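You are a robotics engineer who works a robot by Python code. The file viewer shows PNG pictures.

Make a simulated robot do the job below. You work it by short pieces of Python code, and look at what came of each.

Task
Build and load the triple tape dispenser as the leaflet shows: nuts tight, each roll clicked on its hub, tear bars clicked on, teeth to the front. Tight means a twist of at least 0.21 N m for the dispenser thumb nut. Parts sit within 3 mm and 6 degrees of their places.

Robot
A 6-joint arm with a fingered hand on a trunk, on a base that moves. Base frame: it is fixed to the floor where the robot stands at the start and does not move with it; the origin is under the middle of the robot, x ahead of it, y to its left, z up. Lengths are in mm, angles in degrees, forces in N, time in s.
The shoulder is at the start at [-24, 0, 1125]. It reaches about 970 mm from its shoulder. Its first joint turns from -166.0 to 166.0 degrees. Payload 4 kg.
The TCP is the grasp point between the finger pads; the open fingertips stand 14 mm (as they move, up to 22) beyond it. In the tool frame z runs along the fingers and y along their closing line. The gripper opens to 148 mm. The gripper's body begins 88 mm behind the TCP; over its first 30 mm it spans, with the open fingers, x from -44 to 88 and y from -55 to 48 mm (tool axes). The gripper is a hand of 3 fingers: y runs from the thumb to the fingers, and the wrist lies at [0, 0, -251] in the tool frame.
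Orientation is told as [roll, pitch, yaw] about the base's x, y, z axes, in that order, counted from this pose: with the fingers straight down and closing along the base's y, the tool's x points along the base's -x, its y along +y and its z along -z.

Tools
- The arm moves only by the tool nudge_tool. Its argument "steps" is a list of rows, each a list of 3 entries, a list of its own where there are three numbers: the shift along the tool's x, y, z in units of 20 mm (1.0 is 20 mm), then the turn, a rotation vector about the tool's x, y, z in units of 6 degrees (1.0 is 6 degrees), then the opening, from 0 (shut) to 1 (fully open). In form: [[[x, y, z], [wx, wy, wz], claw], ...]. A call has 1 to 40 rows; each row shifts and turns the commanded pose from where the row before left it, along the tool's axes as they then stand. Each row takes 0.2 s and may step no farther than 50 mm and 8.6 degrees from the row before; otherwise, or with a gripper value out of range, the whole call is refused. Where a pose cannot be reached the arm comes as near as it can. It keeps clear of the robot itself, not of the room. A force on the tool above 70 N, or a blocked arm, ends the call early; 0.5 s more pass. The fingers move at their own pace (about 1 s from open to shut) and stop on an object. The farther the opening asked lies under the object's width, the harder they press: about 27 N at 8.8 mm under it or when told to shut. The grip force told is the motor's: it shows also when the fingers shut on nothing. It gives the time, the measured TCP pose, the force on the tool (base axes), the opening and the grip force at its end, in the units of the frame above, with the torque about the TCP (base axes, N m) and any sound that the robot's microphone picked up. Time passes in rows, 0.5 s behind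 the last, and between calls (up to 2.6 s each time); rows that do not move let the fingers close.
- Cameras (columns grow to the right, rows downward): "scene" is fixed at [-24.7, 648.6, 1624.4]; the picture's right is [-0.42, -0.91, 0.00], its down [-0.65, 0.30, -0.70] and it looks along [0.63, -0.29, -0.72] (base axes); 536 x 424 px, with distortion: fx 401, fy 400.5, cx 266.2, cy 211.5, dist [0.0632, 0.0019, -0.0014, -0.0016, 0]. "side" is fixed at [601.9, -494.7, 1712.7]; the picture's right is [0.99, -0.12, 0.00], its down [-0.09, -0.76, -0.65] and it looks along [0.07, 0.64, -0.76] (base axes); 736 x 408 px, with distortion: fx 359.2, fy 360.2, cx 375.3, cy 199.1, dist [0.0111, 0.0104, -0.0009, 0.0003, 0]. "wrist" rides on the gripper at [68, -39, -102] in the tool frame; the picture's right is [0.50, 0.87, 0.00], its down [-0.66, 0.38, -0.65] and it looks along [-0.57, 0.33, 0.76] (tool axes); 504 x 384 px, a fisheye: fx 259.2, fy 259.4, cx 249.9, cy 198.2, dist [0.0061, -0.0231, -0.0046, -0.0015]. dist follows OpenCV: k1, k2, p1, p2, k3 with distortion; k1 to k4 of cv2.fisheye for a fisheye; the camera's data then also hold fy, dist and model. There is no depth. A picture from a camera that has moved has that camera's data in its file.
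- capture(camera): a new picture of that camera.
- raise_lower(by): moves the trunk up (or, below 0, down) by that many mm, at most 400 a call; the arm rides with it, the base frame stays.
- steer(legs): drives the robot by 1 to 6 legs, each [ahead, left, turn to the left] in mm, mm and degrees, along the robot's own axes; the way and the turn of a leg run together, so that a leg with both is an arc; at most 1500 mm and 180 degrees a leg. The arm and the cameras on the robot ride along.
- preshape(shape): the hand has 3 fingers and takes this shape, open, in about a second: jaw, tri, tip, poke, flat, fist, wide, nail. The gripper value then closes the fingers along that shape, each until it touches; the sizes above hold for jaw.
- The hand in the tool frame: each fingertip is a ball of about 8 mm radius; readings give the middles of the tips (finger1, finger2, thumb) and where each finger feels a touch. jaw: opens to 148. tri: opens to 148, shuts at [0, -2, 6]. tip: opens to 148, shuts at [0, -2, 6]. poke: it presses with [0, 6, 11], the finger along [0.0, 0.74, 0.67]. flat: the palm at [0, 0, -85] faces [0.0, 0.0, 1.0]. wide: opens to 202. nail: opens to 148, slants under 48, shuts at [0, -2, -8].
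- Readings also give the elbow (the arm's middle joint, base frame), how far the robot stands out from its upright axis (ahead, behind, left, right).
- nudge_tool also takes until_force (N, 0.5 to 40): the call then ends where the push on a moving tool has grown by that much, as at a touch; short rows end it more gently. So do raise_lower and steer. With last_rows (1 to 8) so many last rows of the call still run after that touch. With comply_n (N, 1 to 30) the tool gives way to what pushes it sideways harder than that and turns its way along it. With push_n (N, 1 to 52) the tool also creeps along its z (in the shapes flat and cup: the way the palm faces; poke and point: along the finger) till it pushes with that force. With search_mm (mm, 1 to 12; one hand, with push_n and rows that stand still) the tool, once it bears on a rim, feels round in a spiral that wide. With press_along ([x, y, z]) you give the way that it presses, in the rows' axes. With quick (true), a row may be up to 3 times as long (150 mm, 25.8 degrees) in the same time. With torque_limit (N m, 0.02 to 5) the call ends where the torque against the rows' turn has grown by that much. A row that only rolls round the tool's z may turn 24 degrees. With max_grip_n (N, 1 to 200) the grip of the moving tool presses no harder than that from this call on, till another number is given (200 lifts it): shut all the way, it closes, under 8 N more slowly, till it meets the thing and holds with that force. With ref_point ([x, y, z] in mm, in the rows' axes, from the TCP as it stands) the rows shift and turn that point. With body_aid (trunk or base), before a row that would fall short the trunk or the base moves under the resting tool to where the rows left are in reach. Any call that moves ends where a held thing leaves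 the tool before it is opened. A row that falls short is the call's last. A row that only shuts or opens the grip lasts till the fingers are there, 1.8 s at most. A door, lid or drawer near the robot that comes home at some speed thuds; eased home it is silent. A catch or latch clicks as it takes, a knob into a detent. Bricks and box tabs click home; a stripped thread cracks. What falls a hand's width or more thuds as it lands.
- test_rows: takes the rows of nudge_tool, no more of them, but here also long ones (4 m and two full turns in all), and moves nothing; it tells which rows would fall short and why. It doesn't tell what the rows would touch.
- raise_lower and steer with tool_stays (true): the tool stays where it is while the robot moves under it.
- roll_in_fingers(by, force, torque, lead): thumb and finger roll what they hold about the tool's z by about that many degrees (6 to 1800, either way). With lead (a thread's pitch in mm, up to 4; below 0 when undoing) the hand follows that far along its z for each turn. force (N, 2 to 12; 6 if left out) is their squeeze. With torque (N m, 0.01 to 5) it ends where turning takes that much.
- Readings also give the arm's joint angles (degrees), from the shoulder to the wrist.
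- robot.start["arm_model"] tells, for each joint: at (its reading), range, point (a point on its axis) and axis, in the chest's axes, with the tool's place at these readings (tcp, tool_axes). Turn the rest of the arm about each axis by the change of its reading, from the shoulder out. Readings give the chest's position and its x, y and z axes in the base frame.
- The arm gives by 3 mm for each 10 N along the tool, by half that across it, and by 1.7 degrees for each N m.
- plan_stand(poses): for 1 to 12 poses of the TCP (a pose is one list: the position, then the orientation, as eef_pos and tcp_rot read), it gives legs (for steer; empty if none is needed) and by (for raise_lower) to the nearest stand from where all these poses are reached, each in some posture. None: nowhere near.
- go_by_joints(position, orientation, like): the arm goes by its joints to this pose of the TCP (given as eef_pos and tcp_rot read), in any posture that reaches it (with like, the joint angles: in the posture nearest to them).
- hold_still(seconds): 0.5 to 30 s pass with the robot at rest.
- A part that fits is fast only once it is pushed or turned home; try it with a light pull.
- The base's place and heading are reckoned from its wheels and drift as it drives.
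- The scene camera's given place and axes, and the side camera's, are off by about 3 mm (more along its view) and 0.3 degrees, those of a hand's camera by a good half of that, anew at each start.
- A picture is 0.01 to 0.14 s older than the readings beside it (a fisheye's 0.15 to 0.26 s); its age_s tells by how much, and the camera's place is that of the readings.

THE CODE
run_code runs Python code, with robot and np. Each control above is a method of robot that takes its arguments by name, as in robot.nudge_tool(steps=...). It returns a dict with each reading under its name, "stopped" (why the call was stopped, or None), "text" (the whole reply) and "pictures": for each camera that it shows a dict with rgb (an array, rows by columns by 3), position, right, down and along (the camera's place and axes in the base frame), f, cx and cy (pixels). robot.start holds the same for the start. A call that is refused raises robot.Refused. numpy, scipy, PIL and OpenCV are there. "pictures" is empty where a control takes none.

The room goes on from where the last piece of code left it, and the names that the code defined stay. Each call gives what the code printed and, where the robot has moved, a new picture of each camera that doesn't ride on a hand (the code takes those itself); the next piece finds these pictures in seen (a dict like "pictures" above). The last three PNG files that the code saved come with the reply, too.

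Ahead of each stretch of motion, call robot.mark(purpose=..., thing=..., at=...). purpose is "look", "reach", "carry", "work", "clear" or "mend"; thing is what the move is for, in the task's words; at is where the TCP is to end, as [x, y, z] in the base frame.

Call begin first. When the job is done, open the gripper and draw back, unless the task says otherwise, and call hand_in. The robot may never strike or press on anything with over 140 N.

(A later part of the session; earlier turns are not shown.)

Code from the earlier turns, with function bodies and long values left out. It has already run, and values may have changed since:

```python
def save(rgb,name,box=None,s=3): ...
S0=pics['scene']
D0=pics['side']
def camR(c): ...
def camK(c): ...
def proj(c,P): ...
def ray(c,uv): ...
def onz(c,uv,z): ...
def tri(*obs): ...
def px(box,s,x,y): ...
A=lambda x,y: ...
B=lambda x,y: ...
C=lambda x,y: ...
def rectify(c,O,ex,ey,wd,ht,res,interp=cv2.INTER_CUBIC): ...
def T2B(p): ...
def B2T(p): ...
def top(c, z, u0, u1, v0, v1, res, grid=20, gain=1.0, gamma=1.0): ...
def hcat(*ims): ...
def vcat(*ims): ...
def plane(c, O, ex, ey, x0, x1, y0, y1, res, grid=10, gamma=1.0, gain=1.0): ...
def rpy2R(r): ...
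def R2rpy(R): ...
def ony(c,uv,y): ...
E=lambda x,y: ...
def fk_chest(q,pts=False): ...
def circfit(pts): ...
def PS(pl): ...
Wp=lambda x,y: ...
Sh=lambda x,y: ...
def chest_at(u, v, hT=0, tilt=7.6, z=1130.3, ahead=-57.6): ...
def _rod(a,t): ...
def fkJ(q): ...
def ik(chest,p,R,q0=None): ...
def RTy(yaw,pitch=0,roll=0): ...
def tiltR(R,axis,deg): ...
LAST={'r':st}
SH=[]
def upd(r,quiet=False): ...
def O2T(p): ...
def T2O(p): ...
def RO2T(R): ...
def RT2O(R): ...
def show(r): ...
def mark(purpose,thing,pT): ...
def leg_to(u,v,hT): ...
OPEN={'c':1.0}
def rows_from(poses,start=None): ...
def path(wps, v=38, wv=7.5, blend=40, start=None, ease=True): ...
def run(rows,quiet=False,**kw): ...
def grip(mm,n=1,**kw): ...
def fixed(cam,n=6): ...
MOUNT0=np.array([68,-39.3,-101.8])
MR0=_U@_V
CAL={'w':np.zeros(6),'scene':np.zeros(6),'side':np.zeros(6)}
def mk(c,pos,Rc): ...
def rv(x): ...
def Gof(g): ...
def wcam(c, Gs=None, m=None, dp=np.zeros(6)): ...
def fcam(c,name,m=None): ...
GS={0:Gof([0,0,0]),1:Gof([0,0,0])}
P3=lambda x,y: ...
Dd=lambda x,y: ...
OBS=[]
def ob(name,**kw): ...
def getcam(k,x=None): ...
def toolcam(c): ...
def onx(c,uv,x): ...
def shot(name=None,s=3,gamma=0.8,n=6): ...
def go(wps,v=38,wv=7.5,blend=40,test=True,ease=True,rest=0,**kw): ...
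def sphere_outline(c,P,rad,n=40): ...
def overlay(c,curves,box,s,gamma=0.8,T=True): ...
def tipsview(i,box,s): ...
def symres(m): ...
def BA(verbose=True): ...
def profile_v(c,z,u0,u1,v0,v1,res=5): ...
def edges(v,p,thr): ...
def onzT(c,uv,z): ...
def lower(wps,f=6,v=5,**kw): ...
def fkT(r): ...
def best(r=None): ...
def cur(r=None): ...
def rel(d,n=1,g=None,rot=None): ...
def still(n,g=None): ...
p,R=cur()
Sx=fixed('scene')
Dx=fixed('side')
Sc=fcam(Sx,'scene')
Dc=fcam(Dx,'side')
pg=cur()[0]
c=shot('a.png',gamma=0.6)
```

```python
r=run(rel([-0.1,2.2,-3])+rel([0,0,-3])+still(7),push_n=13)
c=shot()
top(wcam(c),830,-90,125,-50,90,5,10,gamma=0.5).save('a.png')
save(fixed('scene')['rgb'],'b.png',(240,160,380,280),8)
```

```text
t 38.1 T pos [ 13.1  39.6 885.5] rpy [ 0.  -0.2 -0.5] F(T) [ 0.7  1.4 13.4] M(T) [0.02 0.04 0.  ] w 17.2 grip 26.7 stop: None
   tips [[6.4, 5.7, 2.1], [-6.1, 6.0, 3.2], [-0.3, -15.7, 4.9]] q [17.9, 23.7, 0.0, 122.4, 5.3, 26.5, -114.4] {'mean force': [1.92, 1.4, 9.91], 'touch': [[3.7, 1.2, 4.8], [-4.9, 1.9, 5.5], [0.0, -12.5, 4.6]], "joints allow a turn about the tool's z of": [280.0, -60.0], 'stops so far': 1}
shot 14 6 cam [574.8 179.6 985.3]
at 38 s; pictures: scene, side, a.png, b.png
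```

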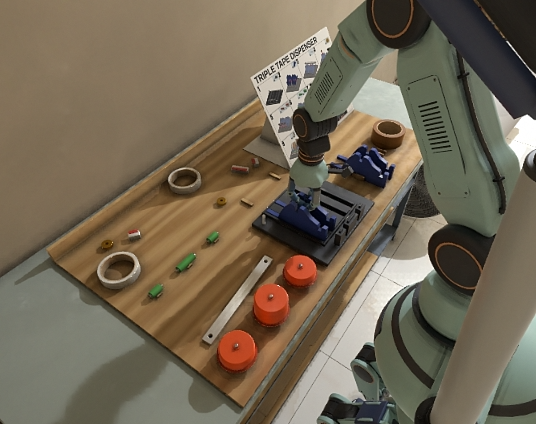

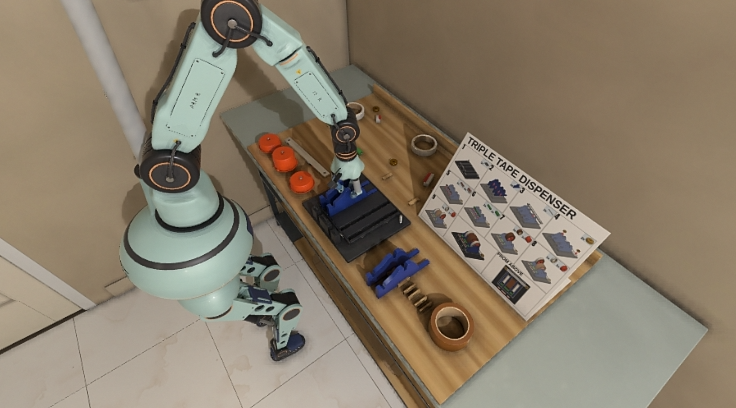

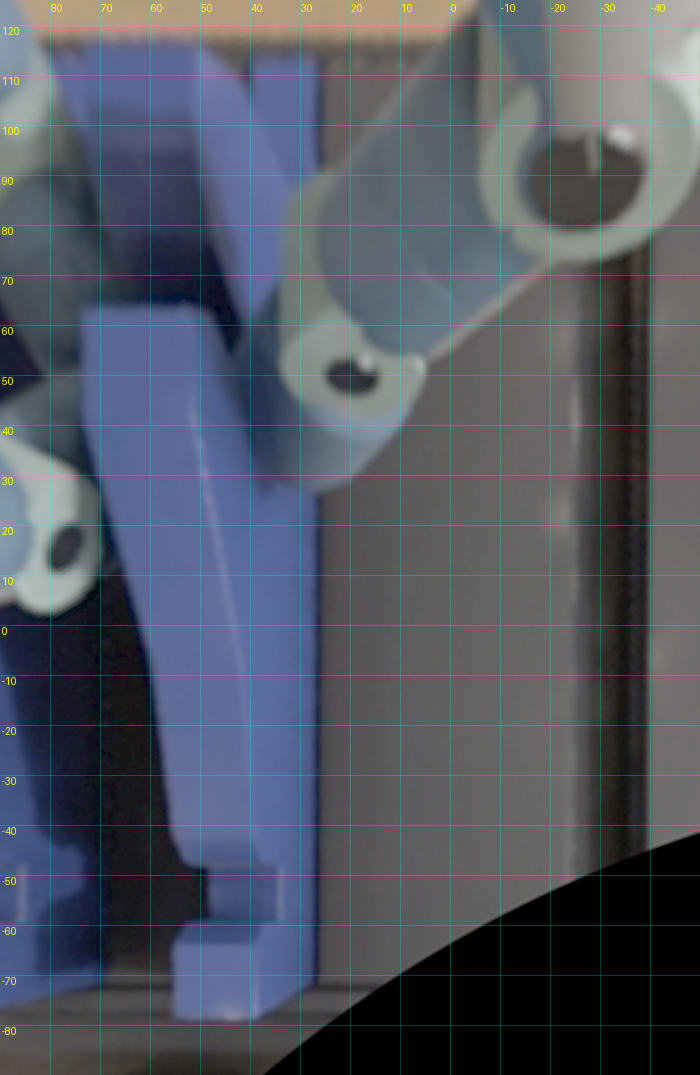

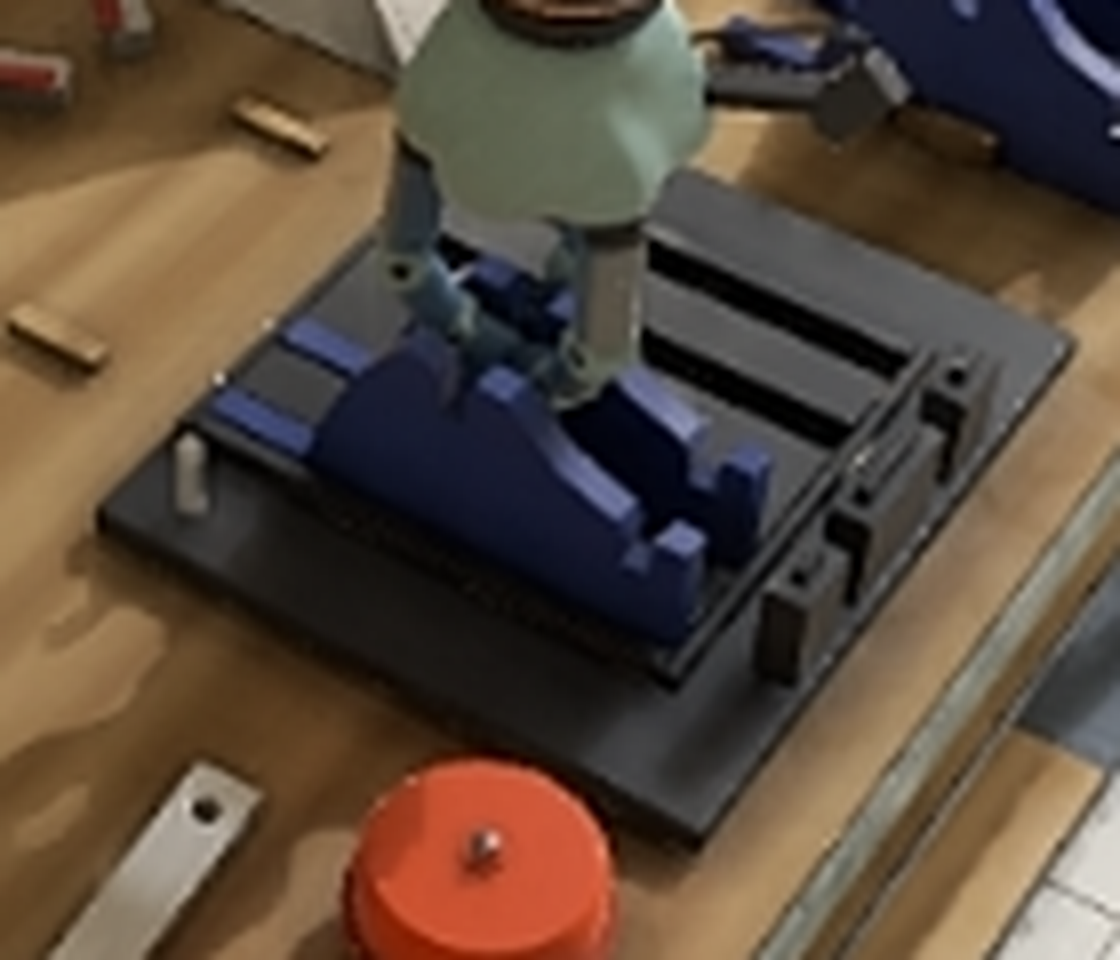

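```python
def next_cheek(n,vt,vg,high):
    p,R=cur();mark('clear','side plate %d'%(n-1),p+[0,0,50])
    run(rel([0,0,2],1,g=39),quiet=True)
    mark('reach','side plate %d'%n,[-23.5,vt,874])
    r=go([(p+[0,0,55],RTy(-0.3)),([-23.5,vt,935],None,42),([-23.5,vt,873.5],None)],blend=22,rest=1)
    r=grip(6);pg=cur()[0]
    assert 14<r['gripper_width']<21
    mark('carry','side plate %d'%n,[12.8,vg,886])
    if high: w=[(pg+[0,0,112],RTy(-0.4)),([12.5,-160,972],None),([13,vg-5,940],None)]
    else: w=[(pg+[0,0,50],RTy(-0.4)),([13,vg,930],None)]
    r=go(w+[([13.2,vg,901],None)],v=34,blend=24,rest=2)
    c=shot();top(wcam(c),829,-90,125,vg-70,vg+70,6,10,gamma=0.5).save('b.png');return pg
pg=next_cheek(3,-259.5,-26.3,True)
```

```text
t 42.0 T pos [ -20.6 -261.6  875.3] rpy [ 0.1  0.  -0. ] F(T) [-0.3  1.  -0.1] M(T) [-0.04  0.02 -0.01] w 41.7 grip 0.0 stop: None
   tips [[25.3, 14.1, 6.0], [-25.3, 14.0, 6.0], [-0.9, -27.3, 5.9]] q [49.1, 42.5, 0.0, 88.8, 8.4, 44.0, -147.2] {"joints allow a turn about the tool's z of": [320.0, -20.0], 'stops so far': 1}
t 43.3 T pos [ -20.7 -261.4  874.8] rpy [ 0.  0. -0.] F(T) [0.4 0.6 0.7] M(T) [ 0.01 -0.03  0.  ] w 18.1 grip 27.0 stop: None
   tips [[4.5, 8.7, 0.8], [-5.9, 7.3, 2.3], [-0.1, -14.2, 4.0]] q [49.1, 42.5, 0.0, 88.9, 8.4, 43.9, -147.2] {'mean force': [-0.05, -0.03, 0.11], 'touch': [[3.0, 4.8, 2.8], [-4.5, 3.9, 2.8], [0.1, -9.6, 4.2]], "joints allow a turn about the tool's z of": [320.0, -20.0], 'stops so far': 1}
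t 46.4 T pos [ 11.4 -26.3 900.2] rpy [-0.1 -0.2 -0.5] F(T) [ 0.1 -0.  -0.4] M(T) [ 0.02  0.01 -0.01] w 17.8 grip 27.0 stop: None
   tips [[3.8, 6.6, 1.4], [-5.9, 7.3, 2.3], [0.0, -15.6, 4.9]] q [26.1, 24.2, 0.0, 117.4, 6.3, 31.5, -123.2] {'mean force': [-0.24, 0.39, -1.34], 'touch': [None, None, [-0.6, -10.1, 4.9]], "joints allow a turn about the tool's z of": [290.0, -50.0], 'stops so far': 1}
shot 15 6 cam [ 605.9  123.  1003.1]
at 46 s; pictures: scene, side, b.png
```

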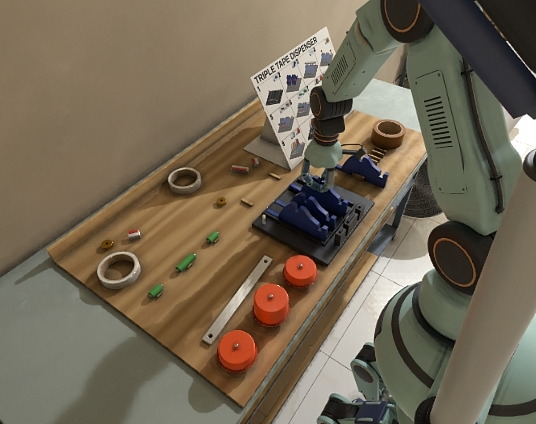

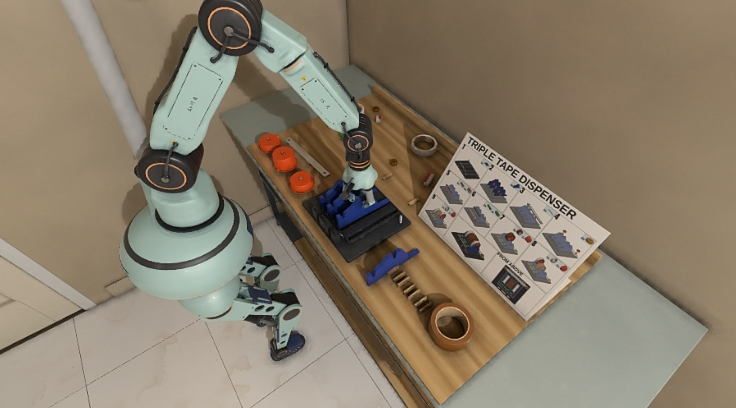

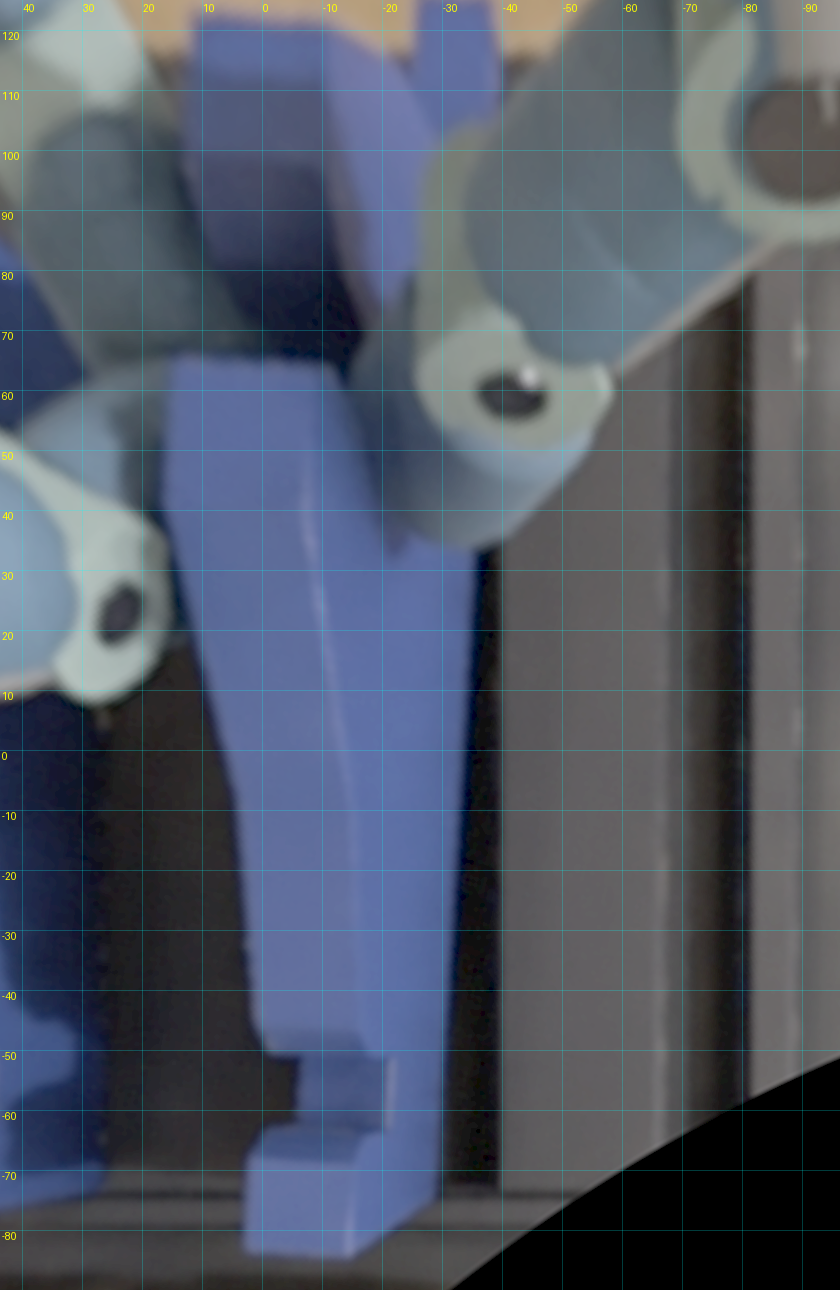

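```python
r=run(rel([1.3,-2.8,0],1,rot=[0,0,3.05])+still(1))
c=shot();top(wcam(c),829,-90,125,-96,44,5,10,gamma=0.5).save('a.png')
```

```text
t 46.9 T pos [ 13.2 -29.3 899.9] rpy [-0.  -0.2  2.6] F(T) [ 0.2 -0.5 -0.6] M(T) [0.06 0.01 0.01] w 17.8 grip 27.3 stop: None
   tips [[3.8, 6.6, 1.4], [-5.9, 7.3, 2.3], [0.0, -15.6, 4.9]] q [26.3, 24.6, 0.0, 116.8, 6.4, 31.8, -126.5] {'touch': [None, None, [-0.2, -10.0, 5.5]], "joints allow a turn about the tool's z of": [300.0, -40.0], 'stops so far': 1}
shot 16 6 cam [ 612.9  119.1 1002.2]
at 47 s; pictures: scene, side, a.png
```

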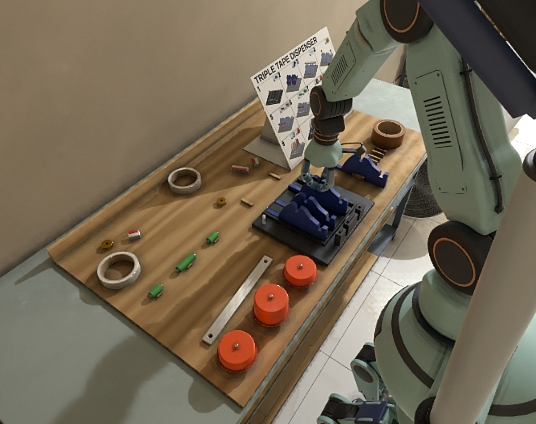

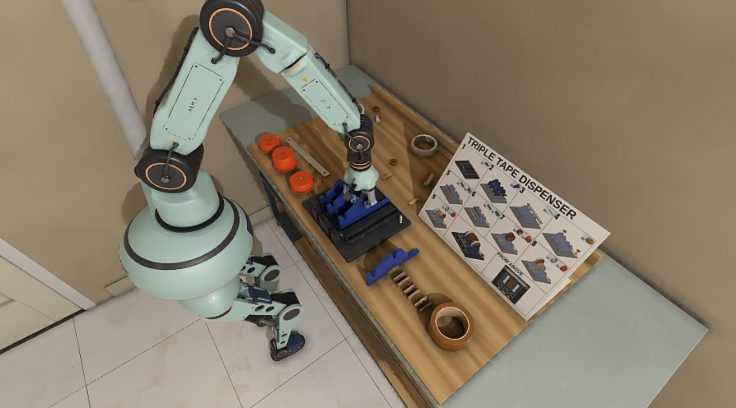

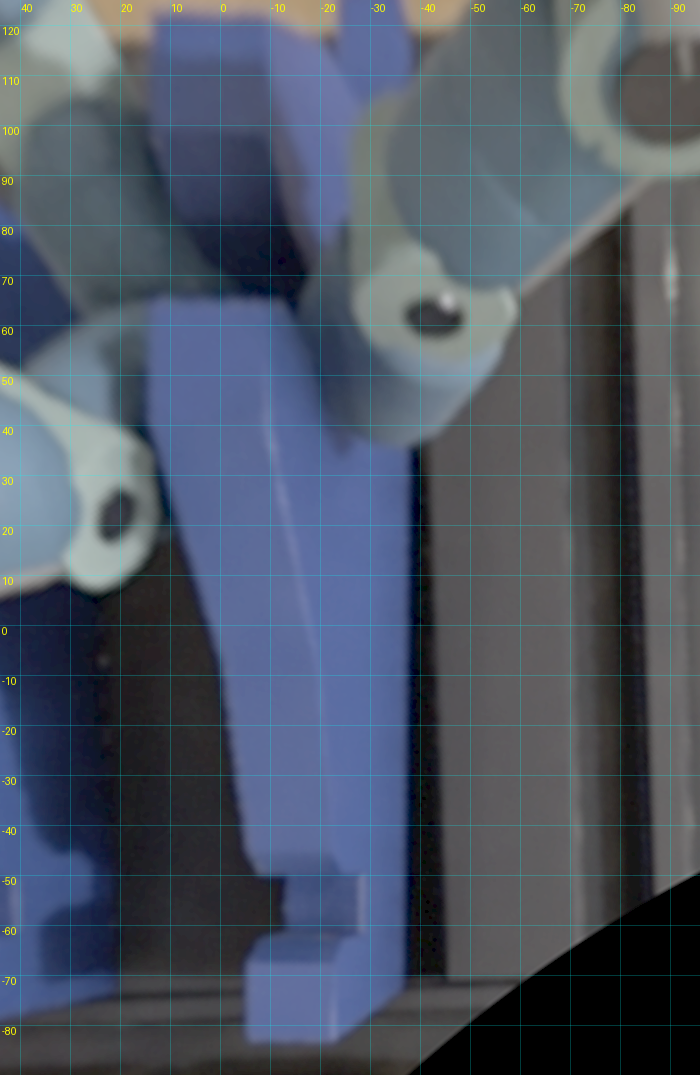

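```python
r=run(rel([0,0.4,-2],1,rot=[0,0,0.35])+still(8),push_n=13)
print('rise',cur()[0][2]-pg[2])
c=shot();top(wcam(c),829,-90,125,-96,44,5,10,gamma=0.5).save('a.png')
```

```text
t 48.9 T pos [ 13.9 -28.  887.7] rpy [-0.3 -0.3  3.1] F(T) [ 0.5  1.  12. ] M(T) [-0.06 -0.02  0.02] w 17.8 grip 27.2 stop: None
   tips [[3.8, 6.6, 1.4], [-5.9, 7.3, 2.3], [0.0, -15.6, 4.9]] q [26.0, 26.2, 0.0, 117.0, 6.6, 29.7, -127.0] {'mean force': [0.18, 0.88, 8.22], 'touch': [None, None, [0.2, -10.3, 5.0]], "joints allow a turn about the tool's z of": [300.0, -40.0], 'stops so far': 1}
rise 12.937639357431294
shot 17 6 cam [612.6 120.9 988.6]
at 49 s; pictures: scene, side, a.png
```

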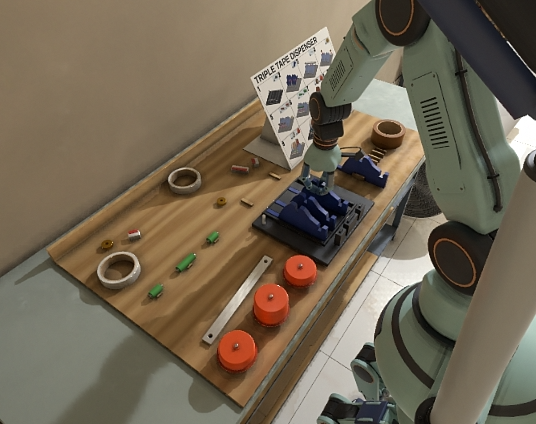

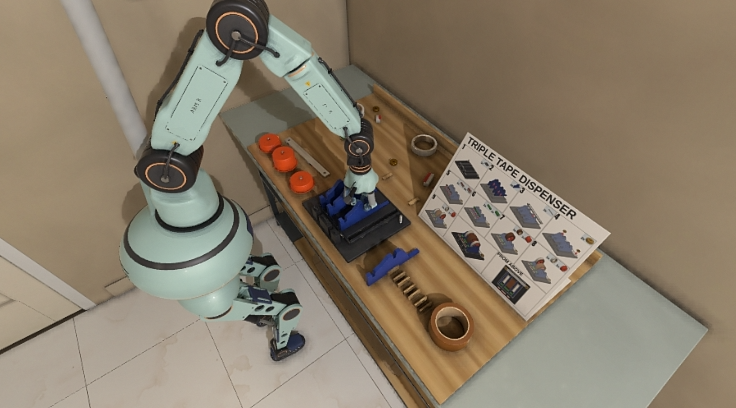

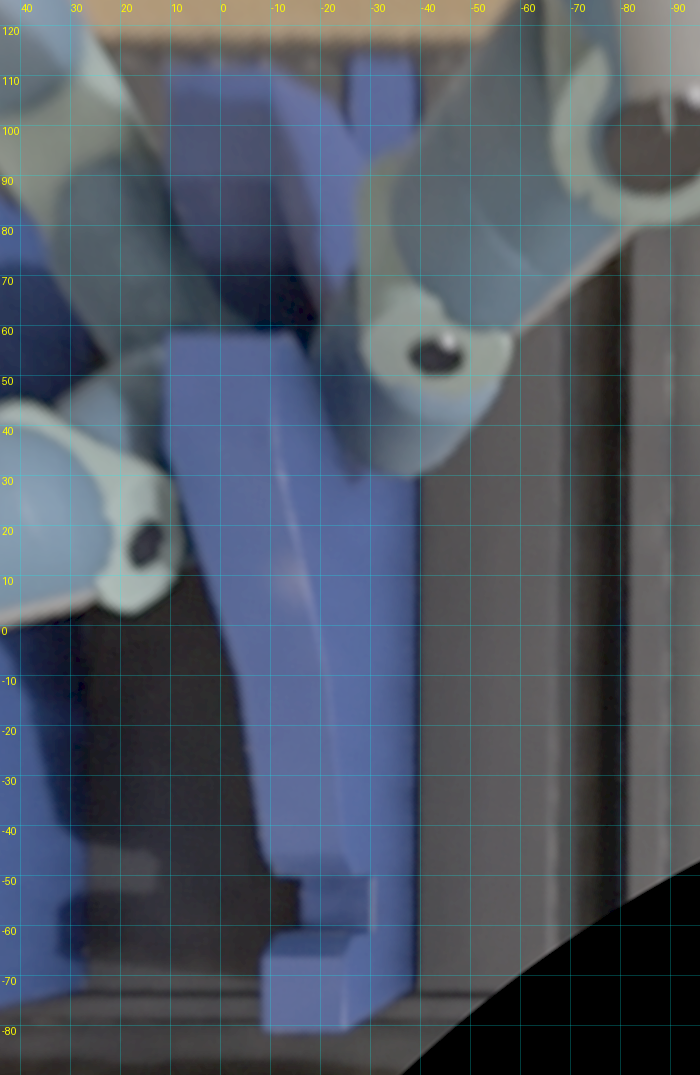

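```python
p,R=cur();mark('clear','side plate 3',p+[0,0,50])
run(rel([0,0,2],1,g=40),quiet=True)
mark('reach','side plate 4',[-23.5,-214.3,874])
r=go([(p+[0,0,50],RTy(-0.3)),([-23.5,-214.3,935],None,42),([-23.5,-214.3,912],None)],blend=22)
r=go([([-23.5,-214.3,873.3],RTy(-0.3))],v=25)
r=grip(6);pg=cur()[0]
assert 14<r['gripper_width']<21
mark('carry','side plate 4',[12.8,-68.3,886])
r=go([(pg+[0,0,62],RTy(-0.4)),([13,-68.5,932],None),([13.2,-68.5,901],None)],v=34,blend=24,rest=3)
c=shot();top(wcam(c),829,-90,125,-135,5,6,10,gamma=0.5).save('b.png')
```

```text
t 52.1 T pos [ -22.7 -214.8  912. ] rpy [-0.1  0.3 -0.4] F(T) [-0.6 -0.1  0.7] M(T) [-0.    0.04  0.02] w 41.0 grip 0.0 stop: None
   tips [[23.8, 13.3, 6.3], [-24.2, 13.7, 6.3], [-0.1, -29.0, 5.7]] q [46.3, 34.4, 0.0, 97.2, 7.6, 43.5, -143.6] {"joints allow a turn about the tool's z of": [310.0, -20.0], 'stops so far': 1}
t 53.1 T pos [ -23.8 -214.1  873.4] rpy [ 0.1  0.1 -0.4] F(T) [ 0.3  0.2 -0.4] M(T) [0.   0.01 0.01] w 41.0 grip 0.0 stop: None
   tips [[23.8, 13.3, 6.3], [-24.2, 13.7, 6.3], [-0.1, -29.0, 5.7]] q [46.2, 38.2, 0.0, 97.9, 9.0, 39.0, -144.9] {"joints allow a turn about the tool's z of": [310.0, -20.0], 'stops so far': 1}
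t 54.4 T pos [ -24.1 -214.   873. ] rpy [ 0.1  0.1 -0.4] F(T) [-0.   0.4  0.4] M(T) [ 0.02 -0.01  0.  ] w 17.3 grip 26.5 stop: None
   tips [[4.9, 7.5, 2.1], [-4.9, 7.0, 1.6], [0.6, -15.1, 5.1]] q [46.2, 38.2, 0.0, 98.0, 9.0, 38.9, -144.9] {'mean force': [-0.01, -0.29, 0.34], 'touch': [[2.3, 2.6, 2.3], [-3.1, 3.6, 4.0], [0.2, -9.6, 4.7]], "joints allow a turn about the tool's z of": [310.0, -20.0], 'stops so far': 1}
t 57.1 T pos [ 11.3 -68.5 900.5] rpy [-0.  -0.2 -0. ] F(T) [ 0.1 -0.6 -2.2] M(T) [-0.01  0.04  0.  ] w 16.6 grip 26.9 stop: None
   tips [[5.9, 5.0, 3.1], [-6.0, 4.9, 3.2], [0.0, -16.3, 4.6]] q [30.9, 26.7, 0.0, 112.9, 7.3, 34.0, -129.1] {'mean force': [0.03, -0.04, -1.54], 'touch': [[4.4, 1.3, 5.1], [-3.4, 0.9, 4.3], [-0.6, -12.1, 5.4]], "joints allow a turn about the tool's z of": [300.0, -40.0], 'stops so far': 1}
shot 18 6 cam [ 629.8   86.5 1002.9]
at 57 s; pictures: scene, side, b.png
```

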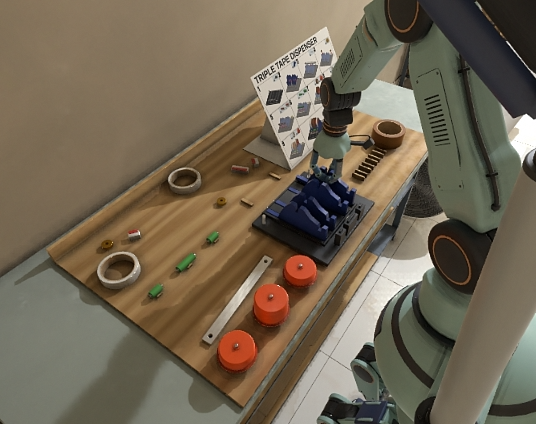

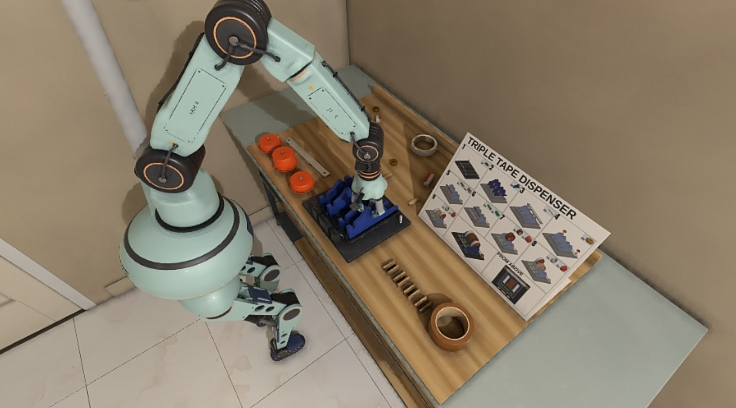

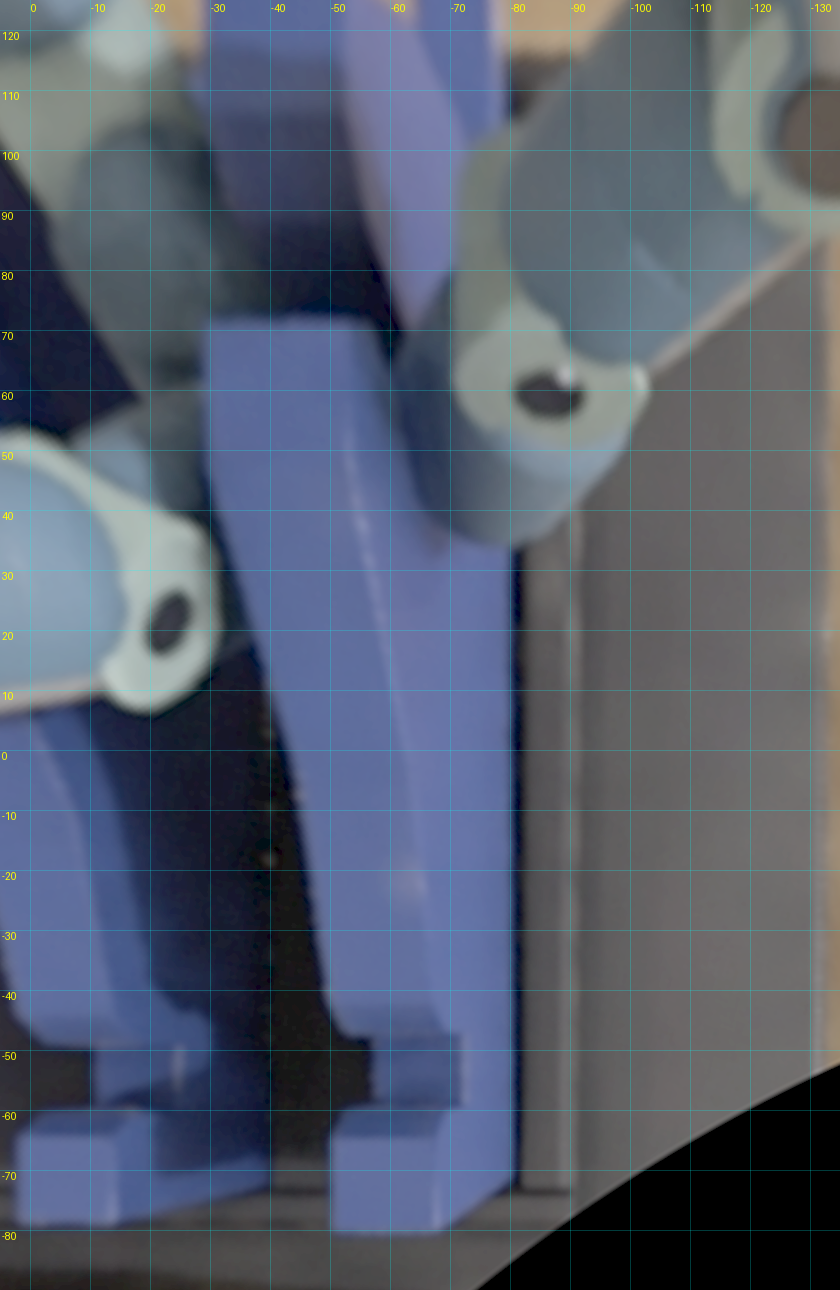

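```python
r=run(rel([-0.5,0.2,-2],1,rot=[0,0,-0.7])+rel([0,0,-2])+still(7),push_n=13)
print('rise',cur()[0][2]-pg[2])
save(fixed('scene')['rgb'],'b.png',(240,160,380,280),8)
S0c=fcam(S0,'scene')
hcat(top(S0c,813,-60,80,170,480,3.5,10),).save('a.png')
```

```text
t 59.1 T pos [ 11.4 -68.4 885.5] rpy [-0.1 -0.2 -0.8] F(T) [-0.3  0.9 10.1] M(T) [0.02 0.04 0.03] w 17.1 grip 26.9 stop: None
   tips [[5.9, 5.0, 3.1], [-6.0, 4.9, 3.2], [0.0, -16.3, 4.6]] q [30.7, 28.5, 0.0, 113.1, 7.7, 31.9, -128.6] {'mean force': [-0.84, 0.46, 8.8], 'touch': [[4.8, 0.9, 5.5], [-6.0, 0.6, 5.1], [0.7, -12.2, 5.0]], "joints allow a turn about the tool's z of": [300.0, -40.0], 'stops so far': 1}
rise 12.495983830697924
at 59 s; pictures: scene, side, b.png, a.png
```

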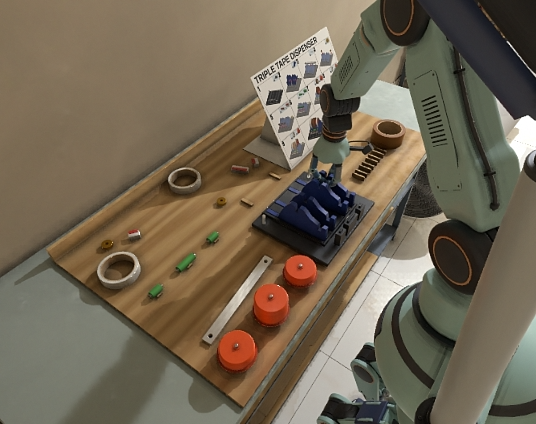

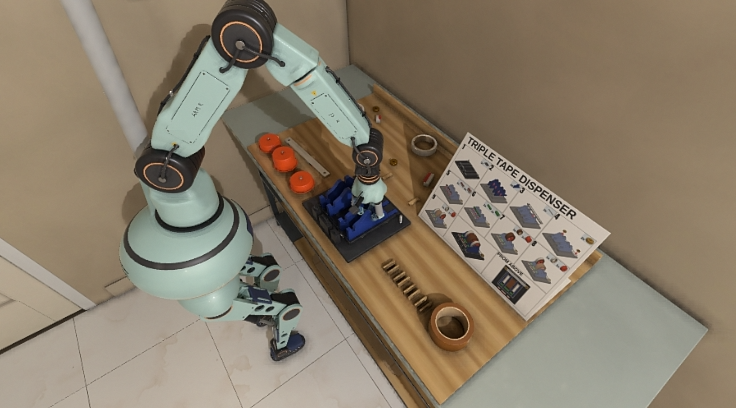

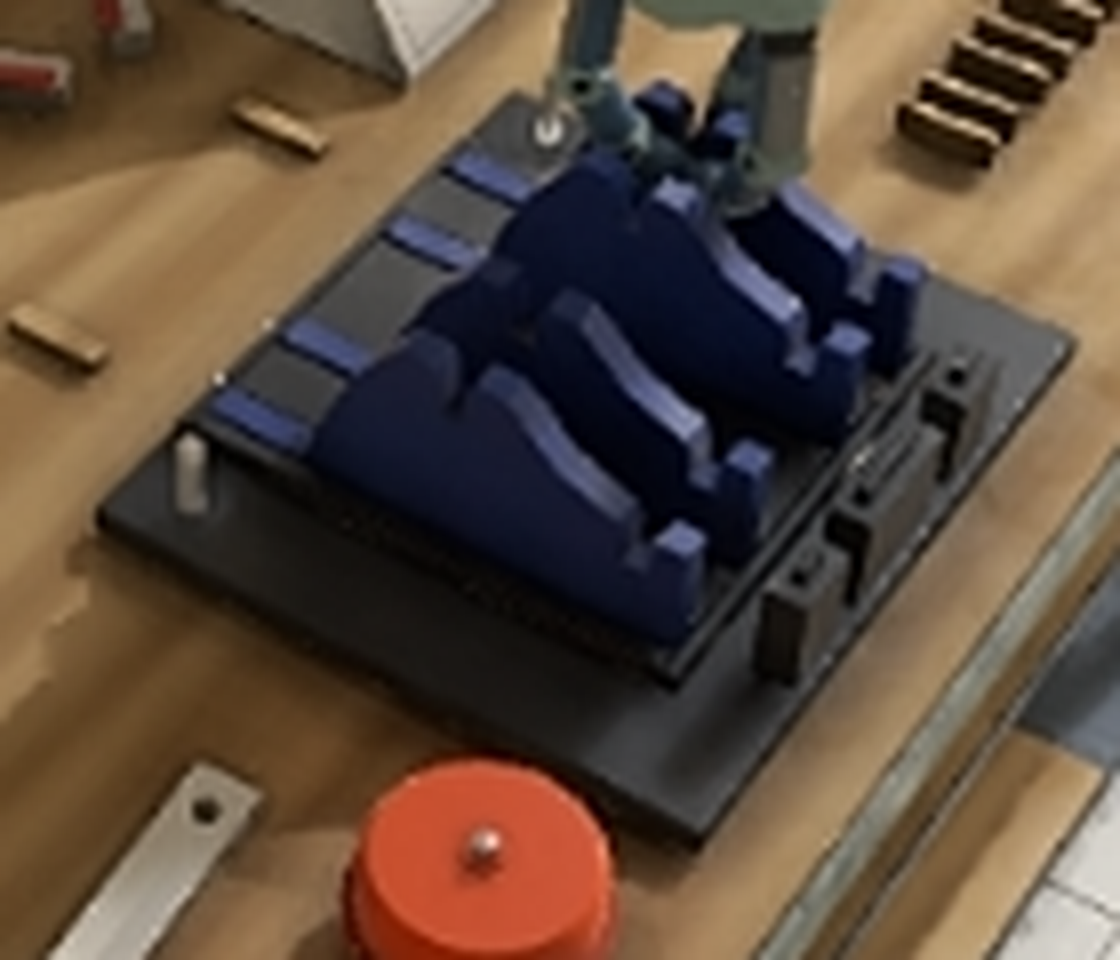

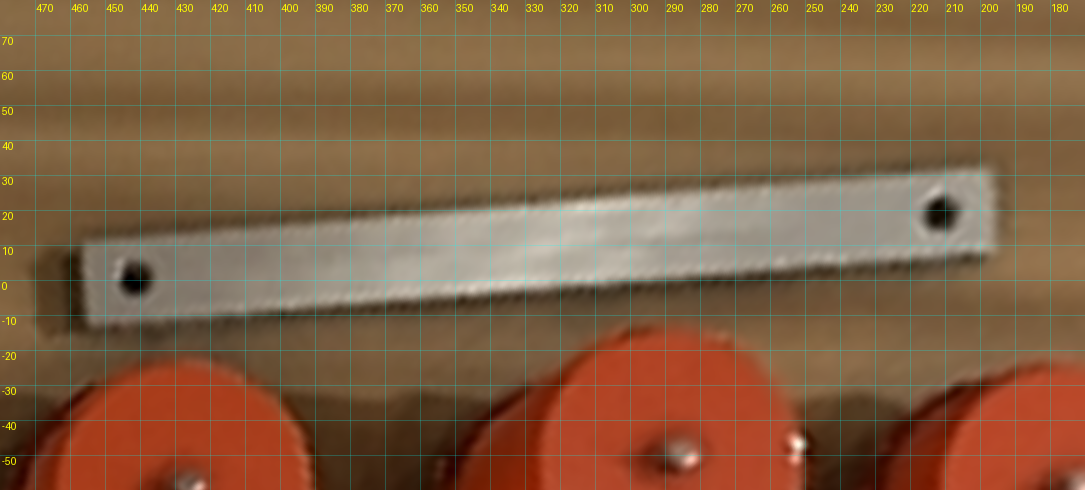

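```python
p,R=cur();mark('clear','side plate 4',p+[0,0,50])
run(rel([0,0,2],1,g=39),quiet=True)
mark('reach','clamp bar',[3,326,816])
r=go([(p+[0,0,55],RTy(0)),([10,130,950],RTy(48),80),([3,325.8,915],RTy(94.5),120)],blend=25)
r=upd(robot.preshape(shape='nail'));OPEN['c']=1.0
c=shot('a.png')
top(wcam(c),814,-130,80,170,480,4,10).save('b.png')
```

```text
t 63.7 T pos [  3.5 326.3 915.3] rpy [-0.1  0.3 94.7] F(T) [0.7 0.6 0.2] M(T) [ 0.   -0.01 -0.01] w 119.2 grip 0.1 stop: None
   tips [[58.9, 34.5, 5.6], [-59.1, 33.0, 5.9], [-0.5, -67.1, 5.6]] q [-23.9, 19.2, 0.0, 123.4, -6.4, 30.6, -157.8] {"joints allow a turn about the tool's z of": [330.0, -10.0], 'stops so far': 1}
t 64.6 T pos [  3.7 326.2 915.3] rpy [-0.1  0.1 94.6] F(T) [0.2 0.3 0. ] M(T) [0.01 0.02 0.  ] w 146.3 grip 0.0 stop: None
   tips [[70.8, 41.0, 5.5], [-70.6, 41.8, 5.2], [-0.1, -81.0, 6.5]] q [-23.8, 19.2, 0.0, 123.4, -6.2, 30.6, -158.0] {'stops so far': 1}
shot 19 6 cam [ 532.5  457.2 1018.2]
at 65 s; pictures: scene, side, a.png, b.png
```

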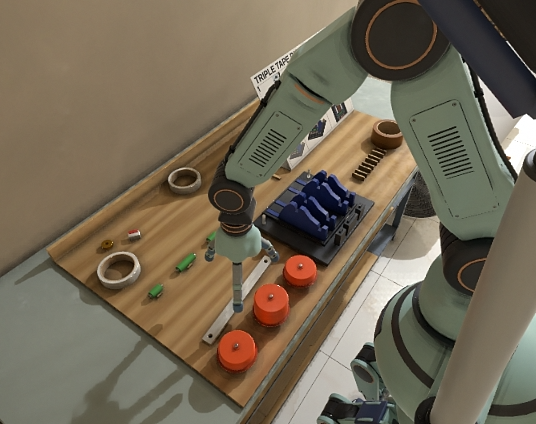

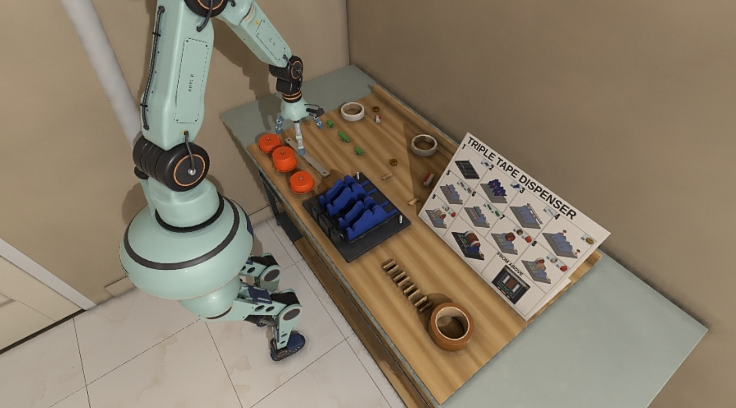

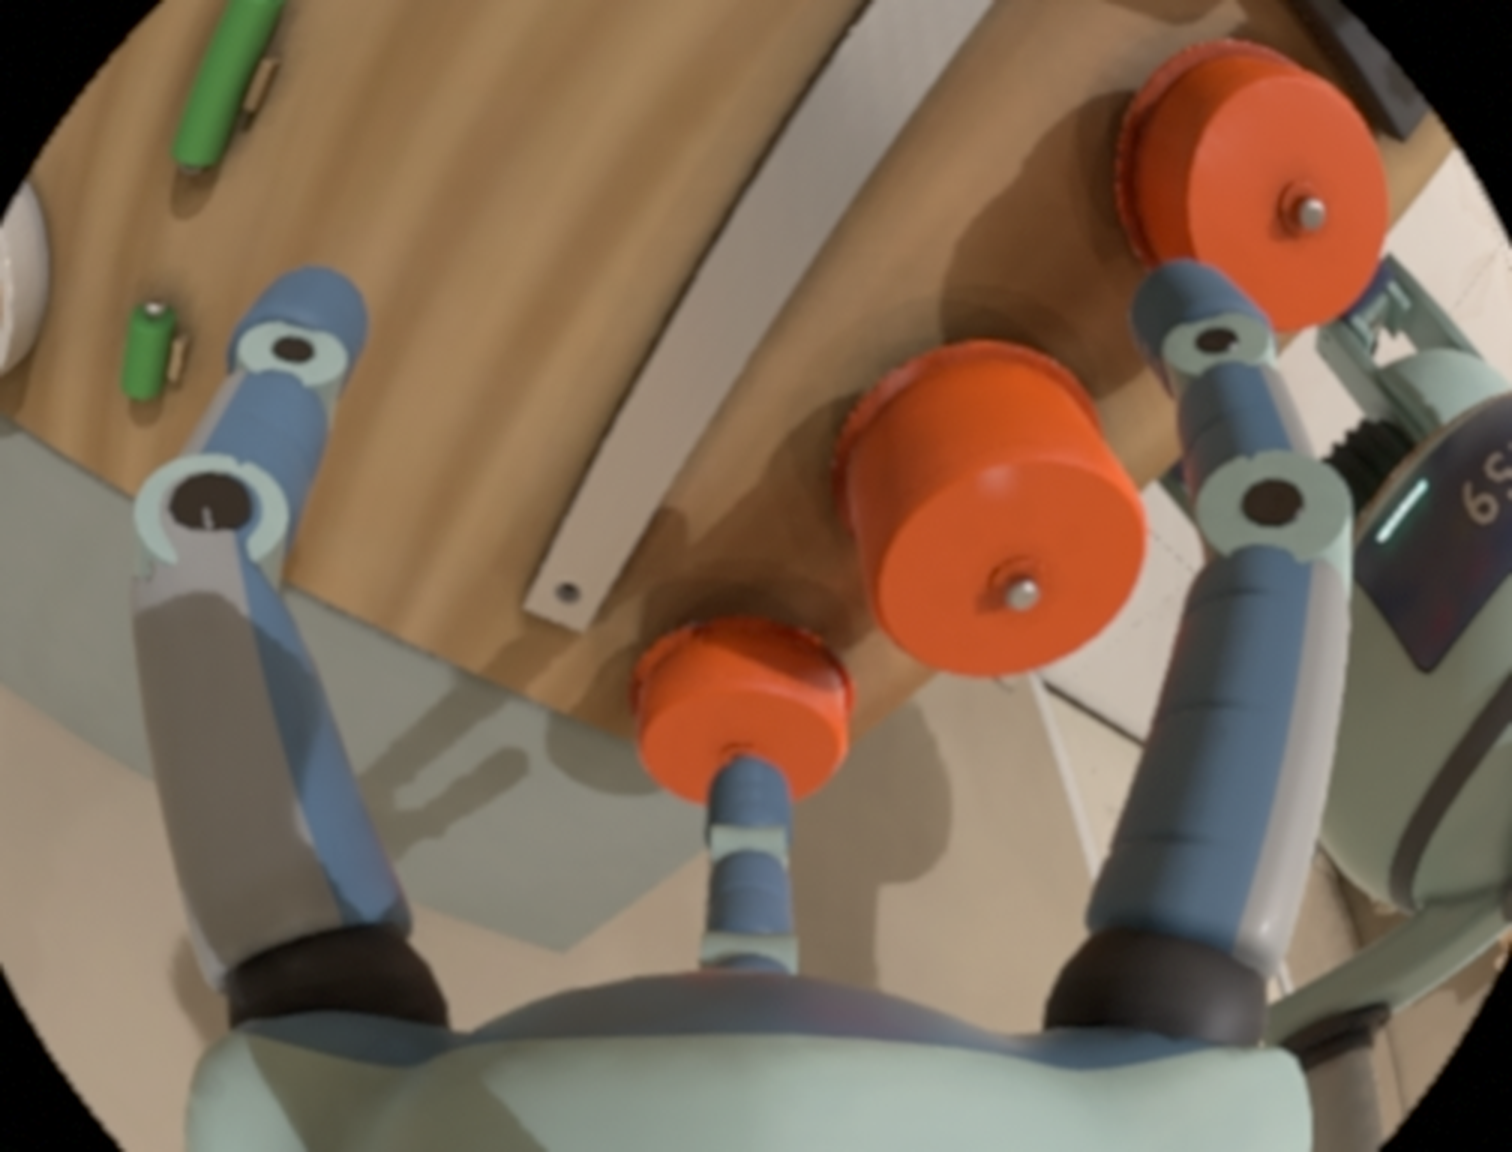

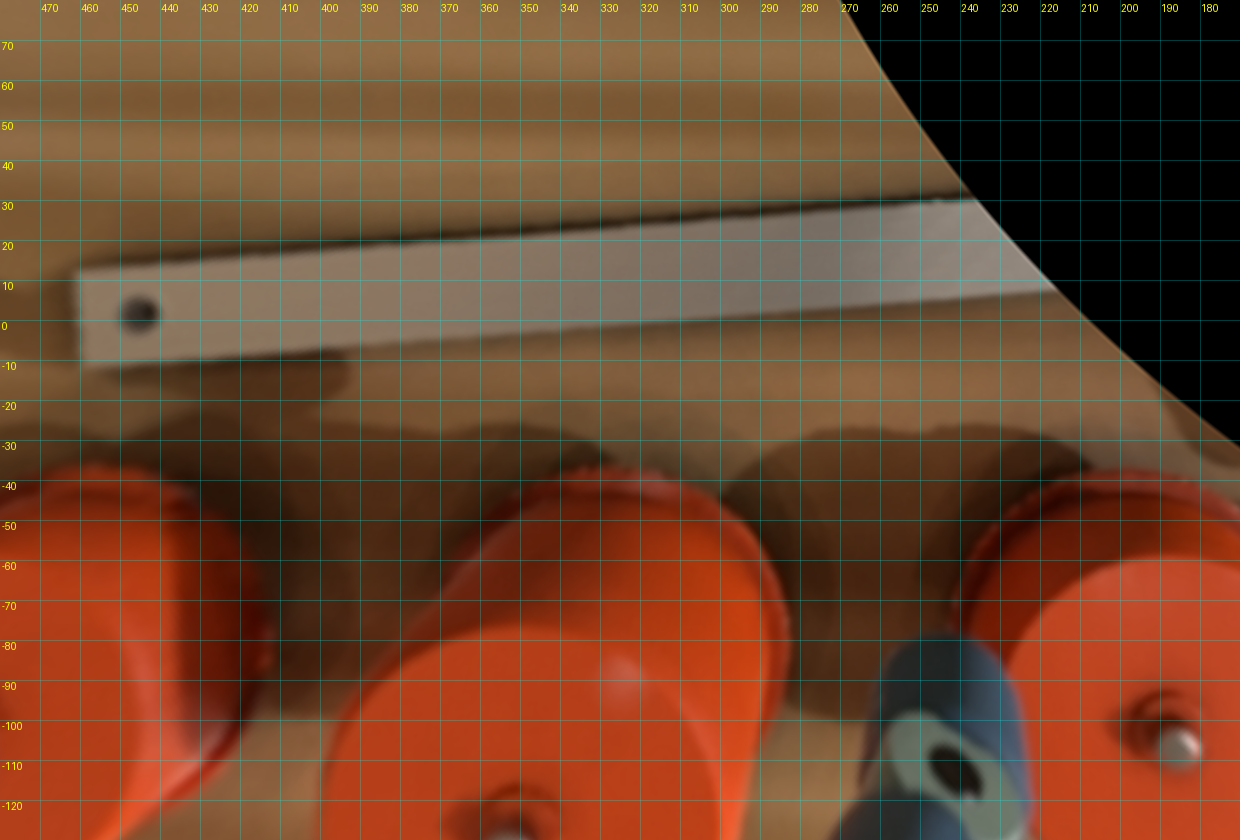

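```python
def wcam(c,Gs=None,m=None,dp=np.zeros(6)):
    Gs=Gs or GS[c['stand']];m=CAL['w'] if m is None else m
    if 'pf' not in c:
        Rt=camR(c).T@MR0.T;c['Rt']=Rt
        c['pf']=0.3*np.array(c['r']['eef_pos'])+0.25*(c['position']-Rt@MOUNT0)+0.45*(fkT(c['r'])+[0.55,-0.45,0])
    p=c['pf']+dp[:3];Rt=rv(dp[3:])@c['Rt']
    return mk(c,Gs['R']@(p+Rt@(MOUNT0+m[:3]))+Gs['t'],Gs['R']@Rt@rv(m[3:])@MR0)
ob('hole2',w19=P3(568,592));ob('pinR',w19=P3(1312,213));ob('pinM',w19=P3(1022,595))
for n,xy in dict(studRt=(131,447),studLt=(836,738),nut1=(641,853),hole1=(1162,611),hole2=(1394,738),pinR=(1397,488),leafBL=(173,521),baseFL=(1294,200)).items(): ob(n,w13=P3(*xy))
OBS[:]=[o_ for o_ in OBS if o_[1]!='w1']
BA()
for s_ in SH[12:]:
    r_=s_['r'];Rq=camR(s_).T@MR0.T;print(np.array(r_['eef_pos'])-fkT(r_), s_['position']-Rq@MOUNT0-fkT(r_))
```

```text
rms 0.32 {'w': array([ 0.01,  0.34, -0.76, -0.26, -0.2 ,  0.08]), 'scene': array([ 1.73,  0.49, -2.67,  0.19,  0.15,  0.1 ]), 'side': array([ 0.64, -1.94, -0.51, -0.12,  0.08, -0.17])} {1: array([-6.27, -3.05, -0.38])} [-0.96 -0.06  0.54 -0.74 -1.55  2.59  0.13]
{'w0': [-0.3, -0.1, -0.1, 0.0, 0.0, 0.0], 'w13': [0.0, -0.3, -1.4, -0.0, 0.0, 0.0], 'w19': [-0.1, -0.0, 0.1, -0.0, 0.0, -0.0], 'w4': [0.6, -0.2, 0.0, -0.0, -0.0, 0.0], 'w5': [-0.0, 0.3, 0.4, 0.0, 0.0, -0.1], 'w7': [-0.1, 0.3, 0.2, 0.0, 0.0, -0.0]}
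baseFL [-111.6  134.1  820.2] {}
baseFR [-113.  -133.9  816.8] {'scene': [-0.1, 0.8], 'side': [0.2, 0.9]}
baseRR [ 119.8 -134.5  816.8] {'w5': [-0.3, 0.8], 'side': [-0.2, 0.9]}
hole1 [ 18.8 211.1 816. ] {'w4': [0.6, -1.3]}
hole2 [  0.6 440.6 815.9] {}
leafBL [ 159.1 -122.7  812.8] {'W': [-1.0, -0.6]}
leafBR [ 157.6 -542.2  815. ] {}
leafTL [ 308.5 -122.8 1073.5] {}
nose1p [-107.6 -214.3  860. ] {}
nut1 [246.1 110.4 818.2] {'w4': [0.0, 0.9]}
nut2 [383.4 400.5 816.7] {}
pinL [-73.5 440.6 858.9] {}
pinM [-73.8 320.8 883. ] {}
pinR [-73.9 200.3 859. ] {}
studLt [ 93.8 113.6 852.9] {'W': [0.4, 1.2]}
studRt [  93.6 -114.7  851.3] {'W': [0.4, 1.2]}
tail1 [  72.5 -219.8  818.7] {}
tail1p [  74.6 -215.6  818. ] {}
tail3 [  72.5 -310.6  817.7] {}
tail4 [  72.1 -354.5  818.9] {}
tail4m [  72.3 -359.8  819.2] {}
tail4p [  72.7 -349.8  818.9] {}
[ 0.36 -0.18 -0.37] [ 1.34  0.45 -1.03]
[0.25 0.09 0.09] [ 0.85 -0.26 -0.11]
[ 0.54  0.92 -0.86] [ 0.61 -0.53 -2.23]
[-0.49  0.94  0.97] [-0.34  0.67  1.58]
[-0.04 -0.04  2.23] [ 0.08 -0.    1.46]
[-0.21 -0.48  0.17] [-0.38  0.24 -0.8 ]
[ 0.65 -0.43 -0.48] [2.15 0.71 0.58]
[-0.3   2.69  0.36] [-0.79  0.54  1.06]
at 65 s; pictures: none, as the robot has not moved
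```

```python
r=go([([2.7,325.3,880],RTy(94.53),62),([2.7,325.3,850],None,50),([2.7,325.3,830],None,48)],v=14,rest=3)
c=shot('a.png')
top(wcam(c),816,-40,60,250,470,5,10).save('b.png')
```

```text
t 67.3 T pos [  1.6 324.2 828.8] rpy [-0.1  0.1 94.6] F(T) [ 0.8 -0.2 -0.1] M(T) [0. 0. 0.] w 49.3 grip 0.1 stop: None
   tips [[27.5, 15.7, -8.2], [-27.5, 17.0, -7.0], [-0.3, -31.7, -8.2]] q [-23.2, 31.2, 0.0, 123.6, -9.8, 18.5, -154.6] {'mean force': [-0.01, 0.0, -0.06], "joints allow a turn about the tool's z of": [330.0, -10.0], 'stops so far': 1}
shot 20 6 cam [532.4 457.2 931.3]
at 67 s; pictures: scene, side, a.png, b.png
```

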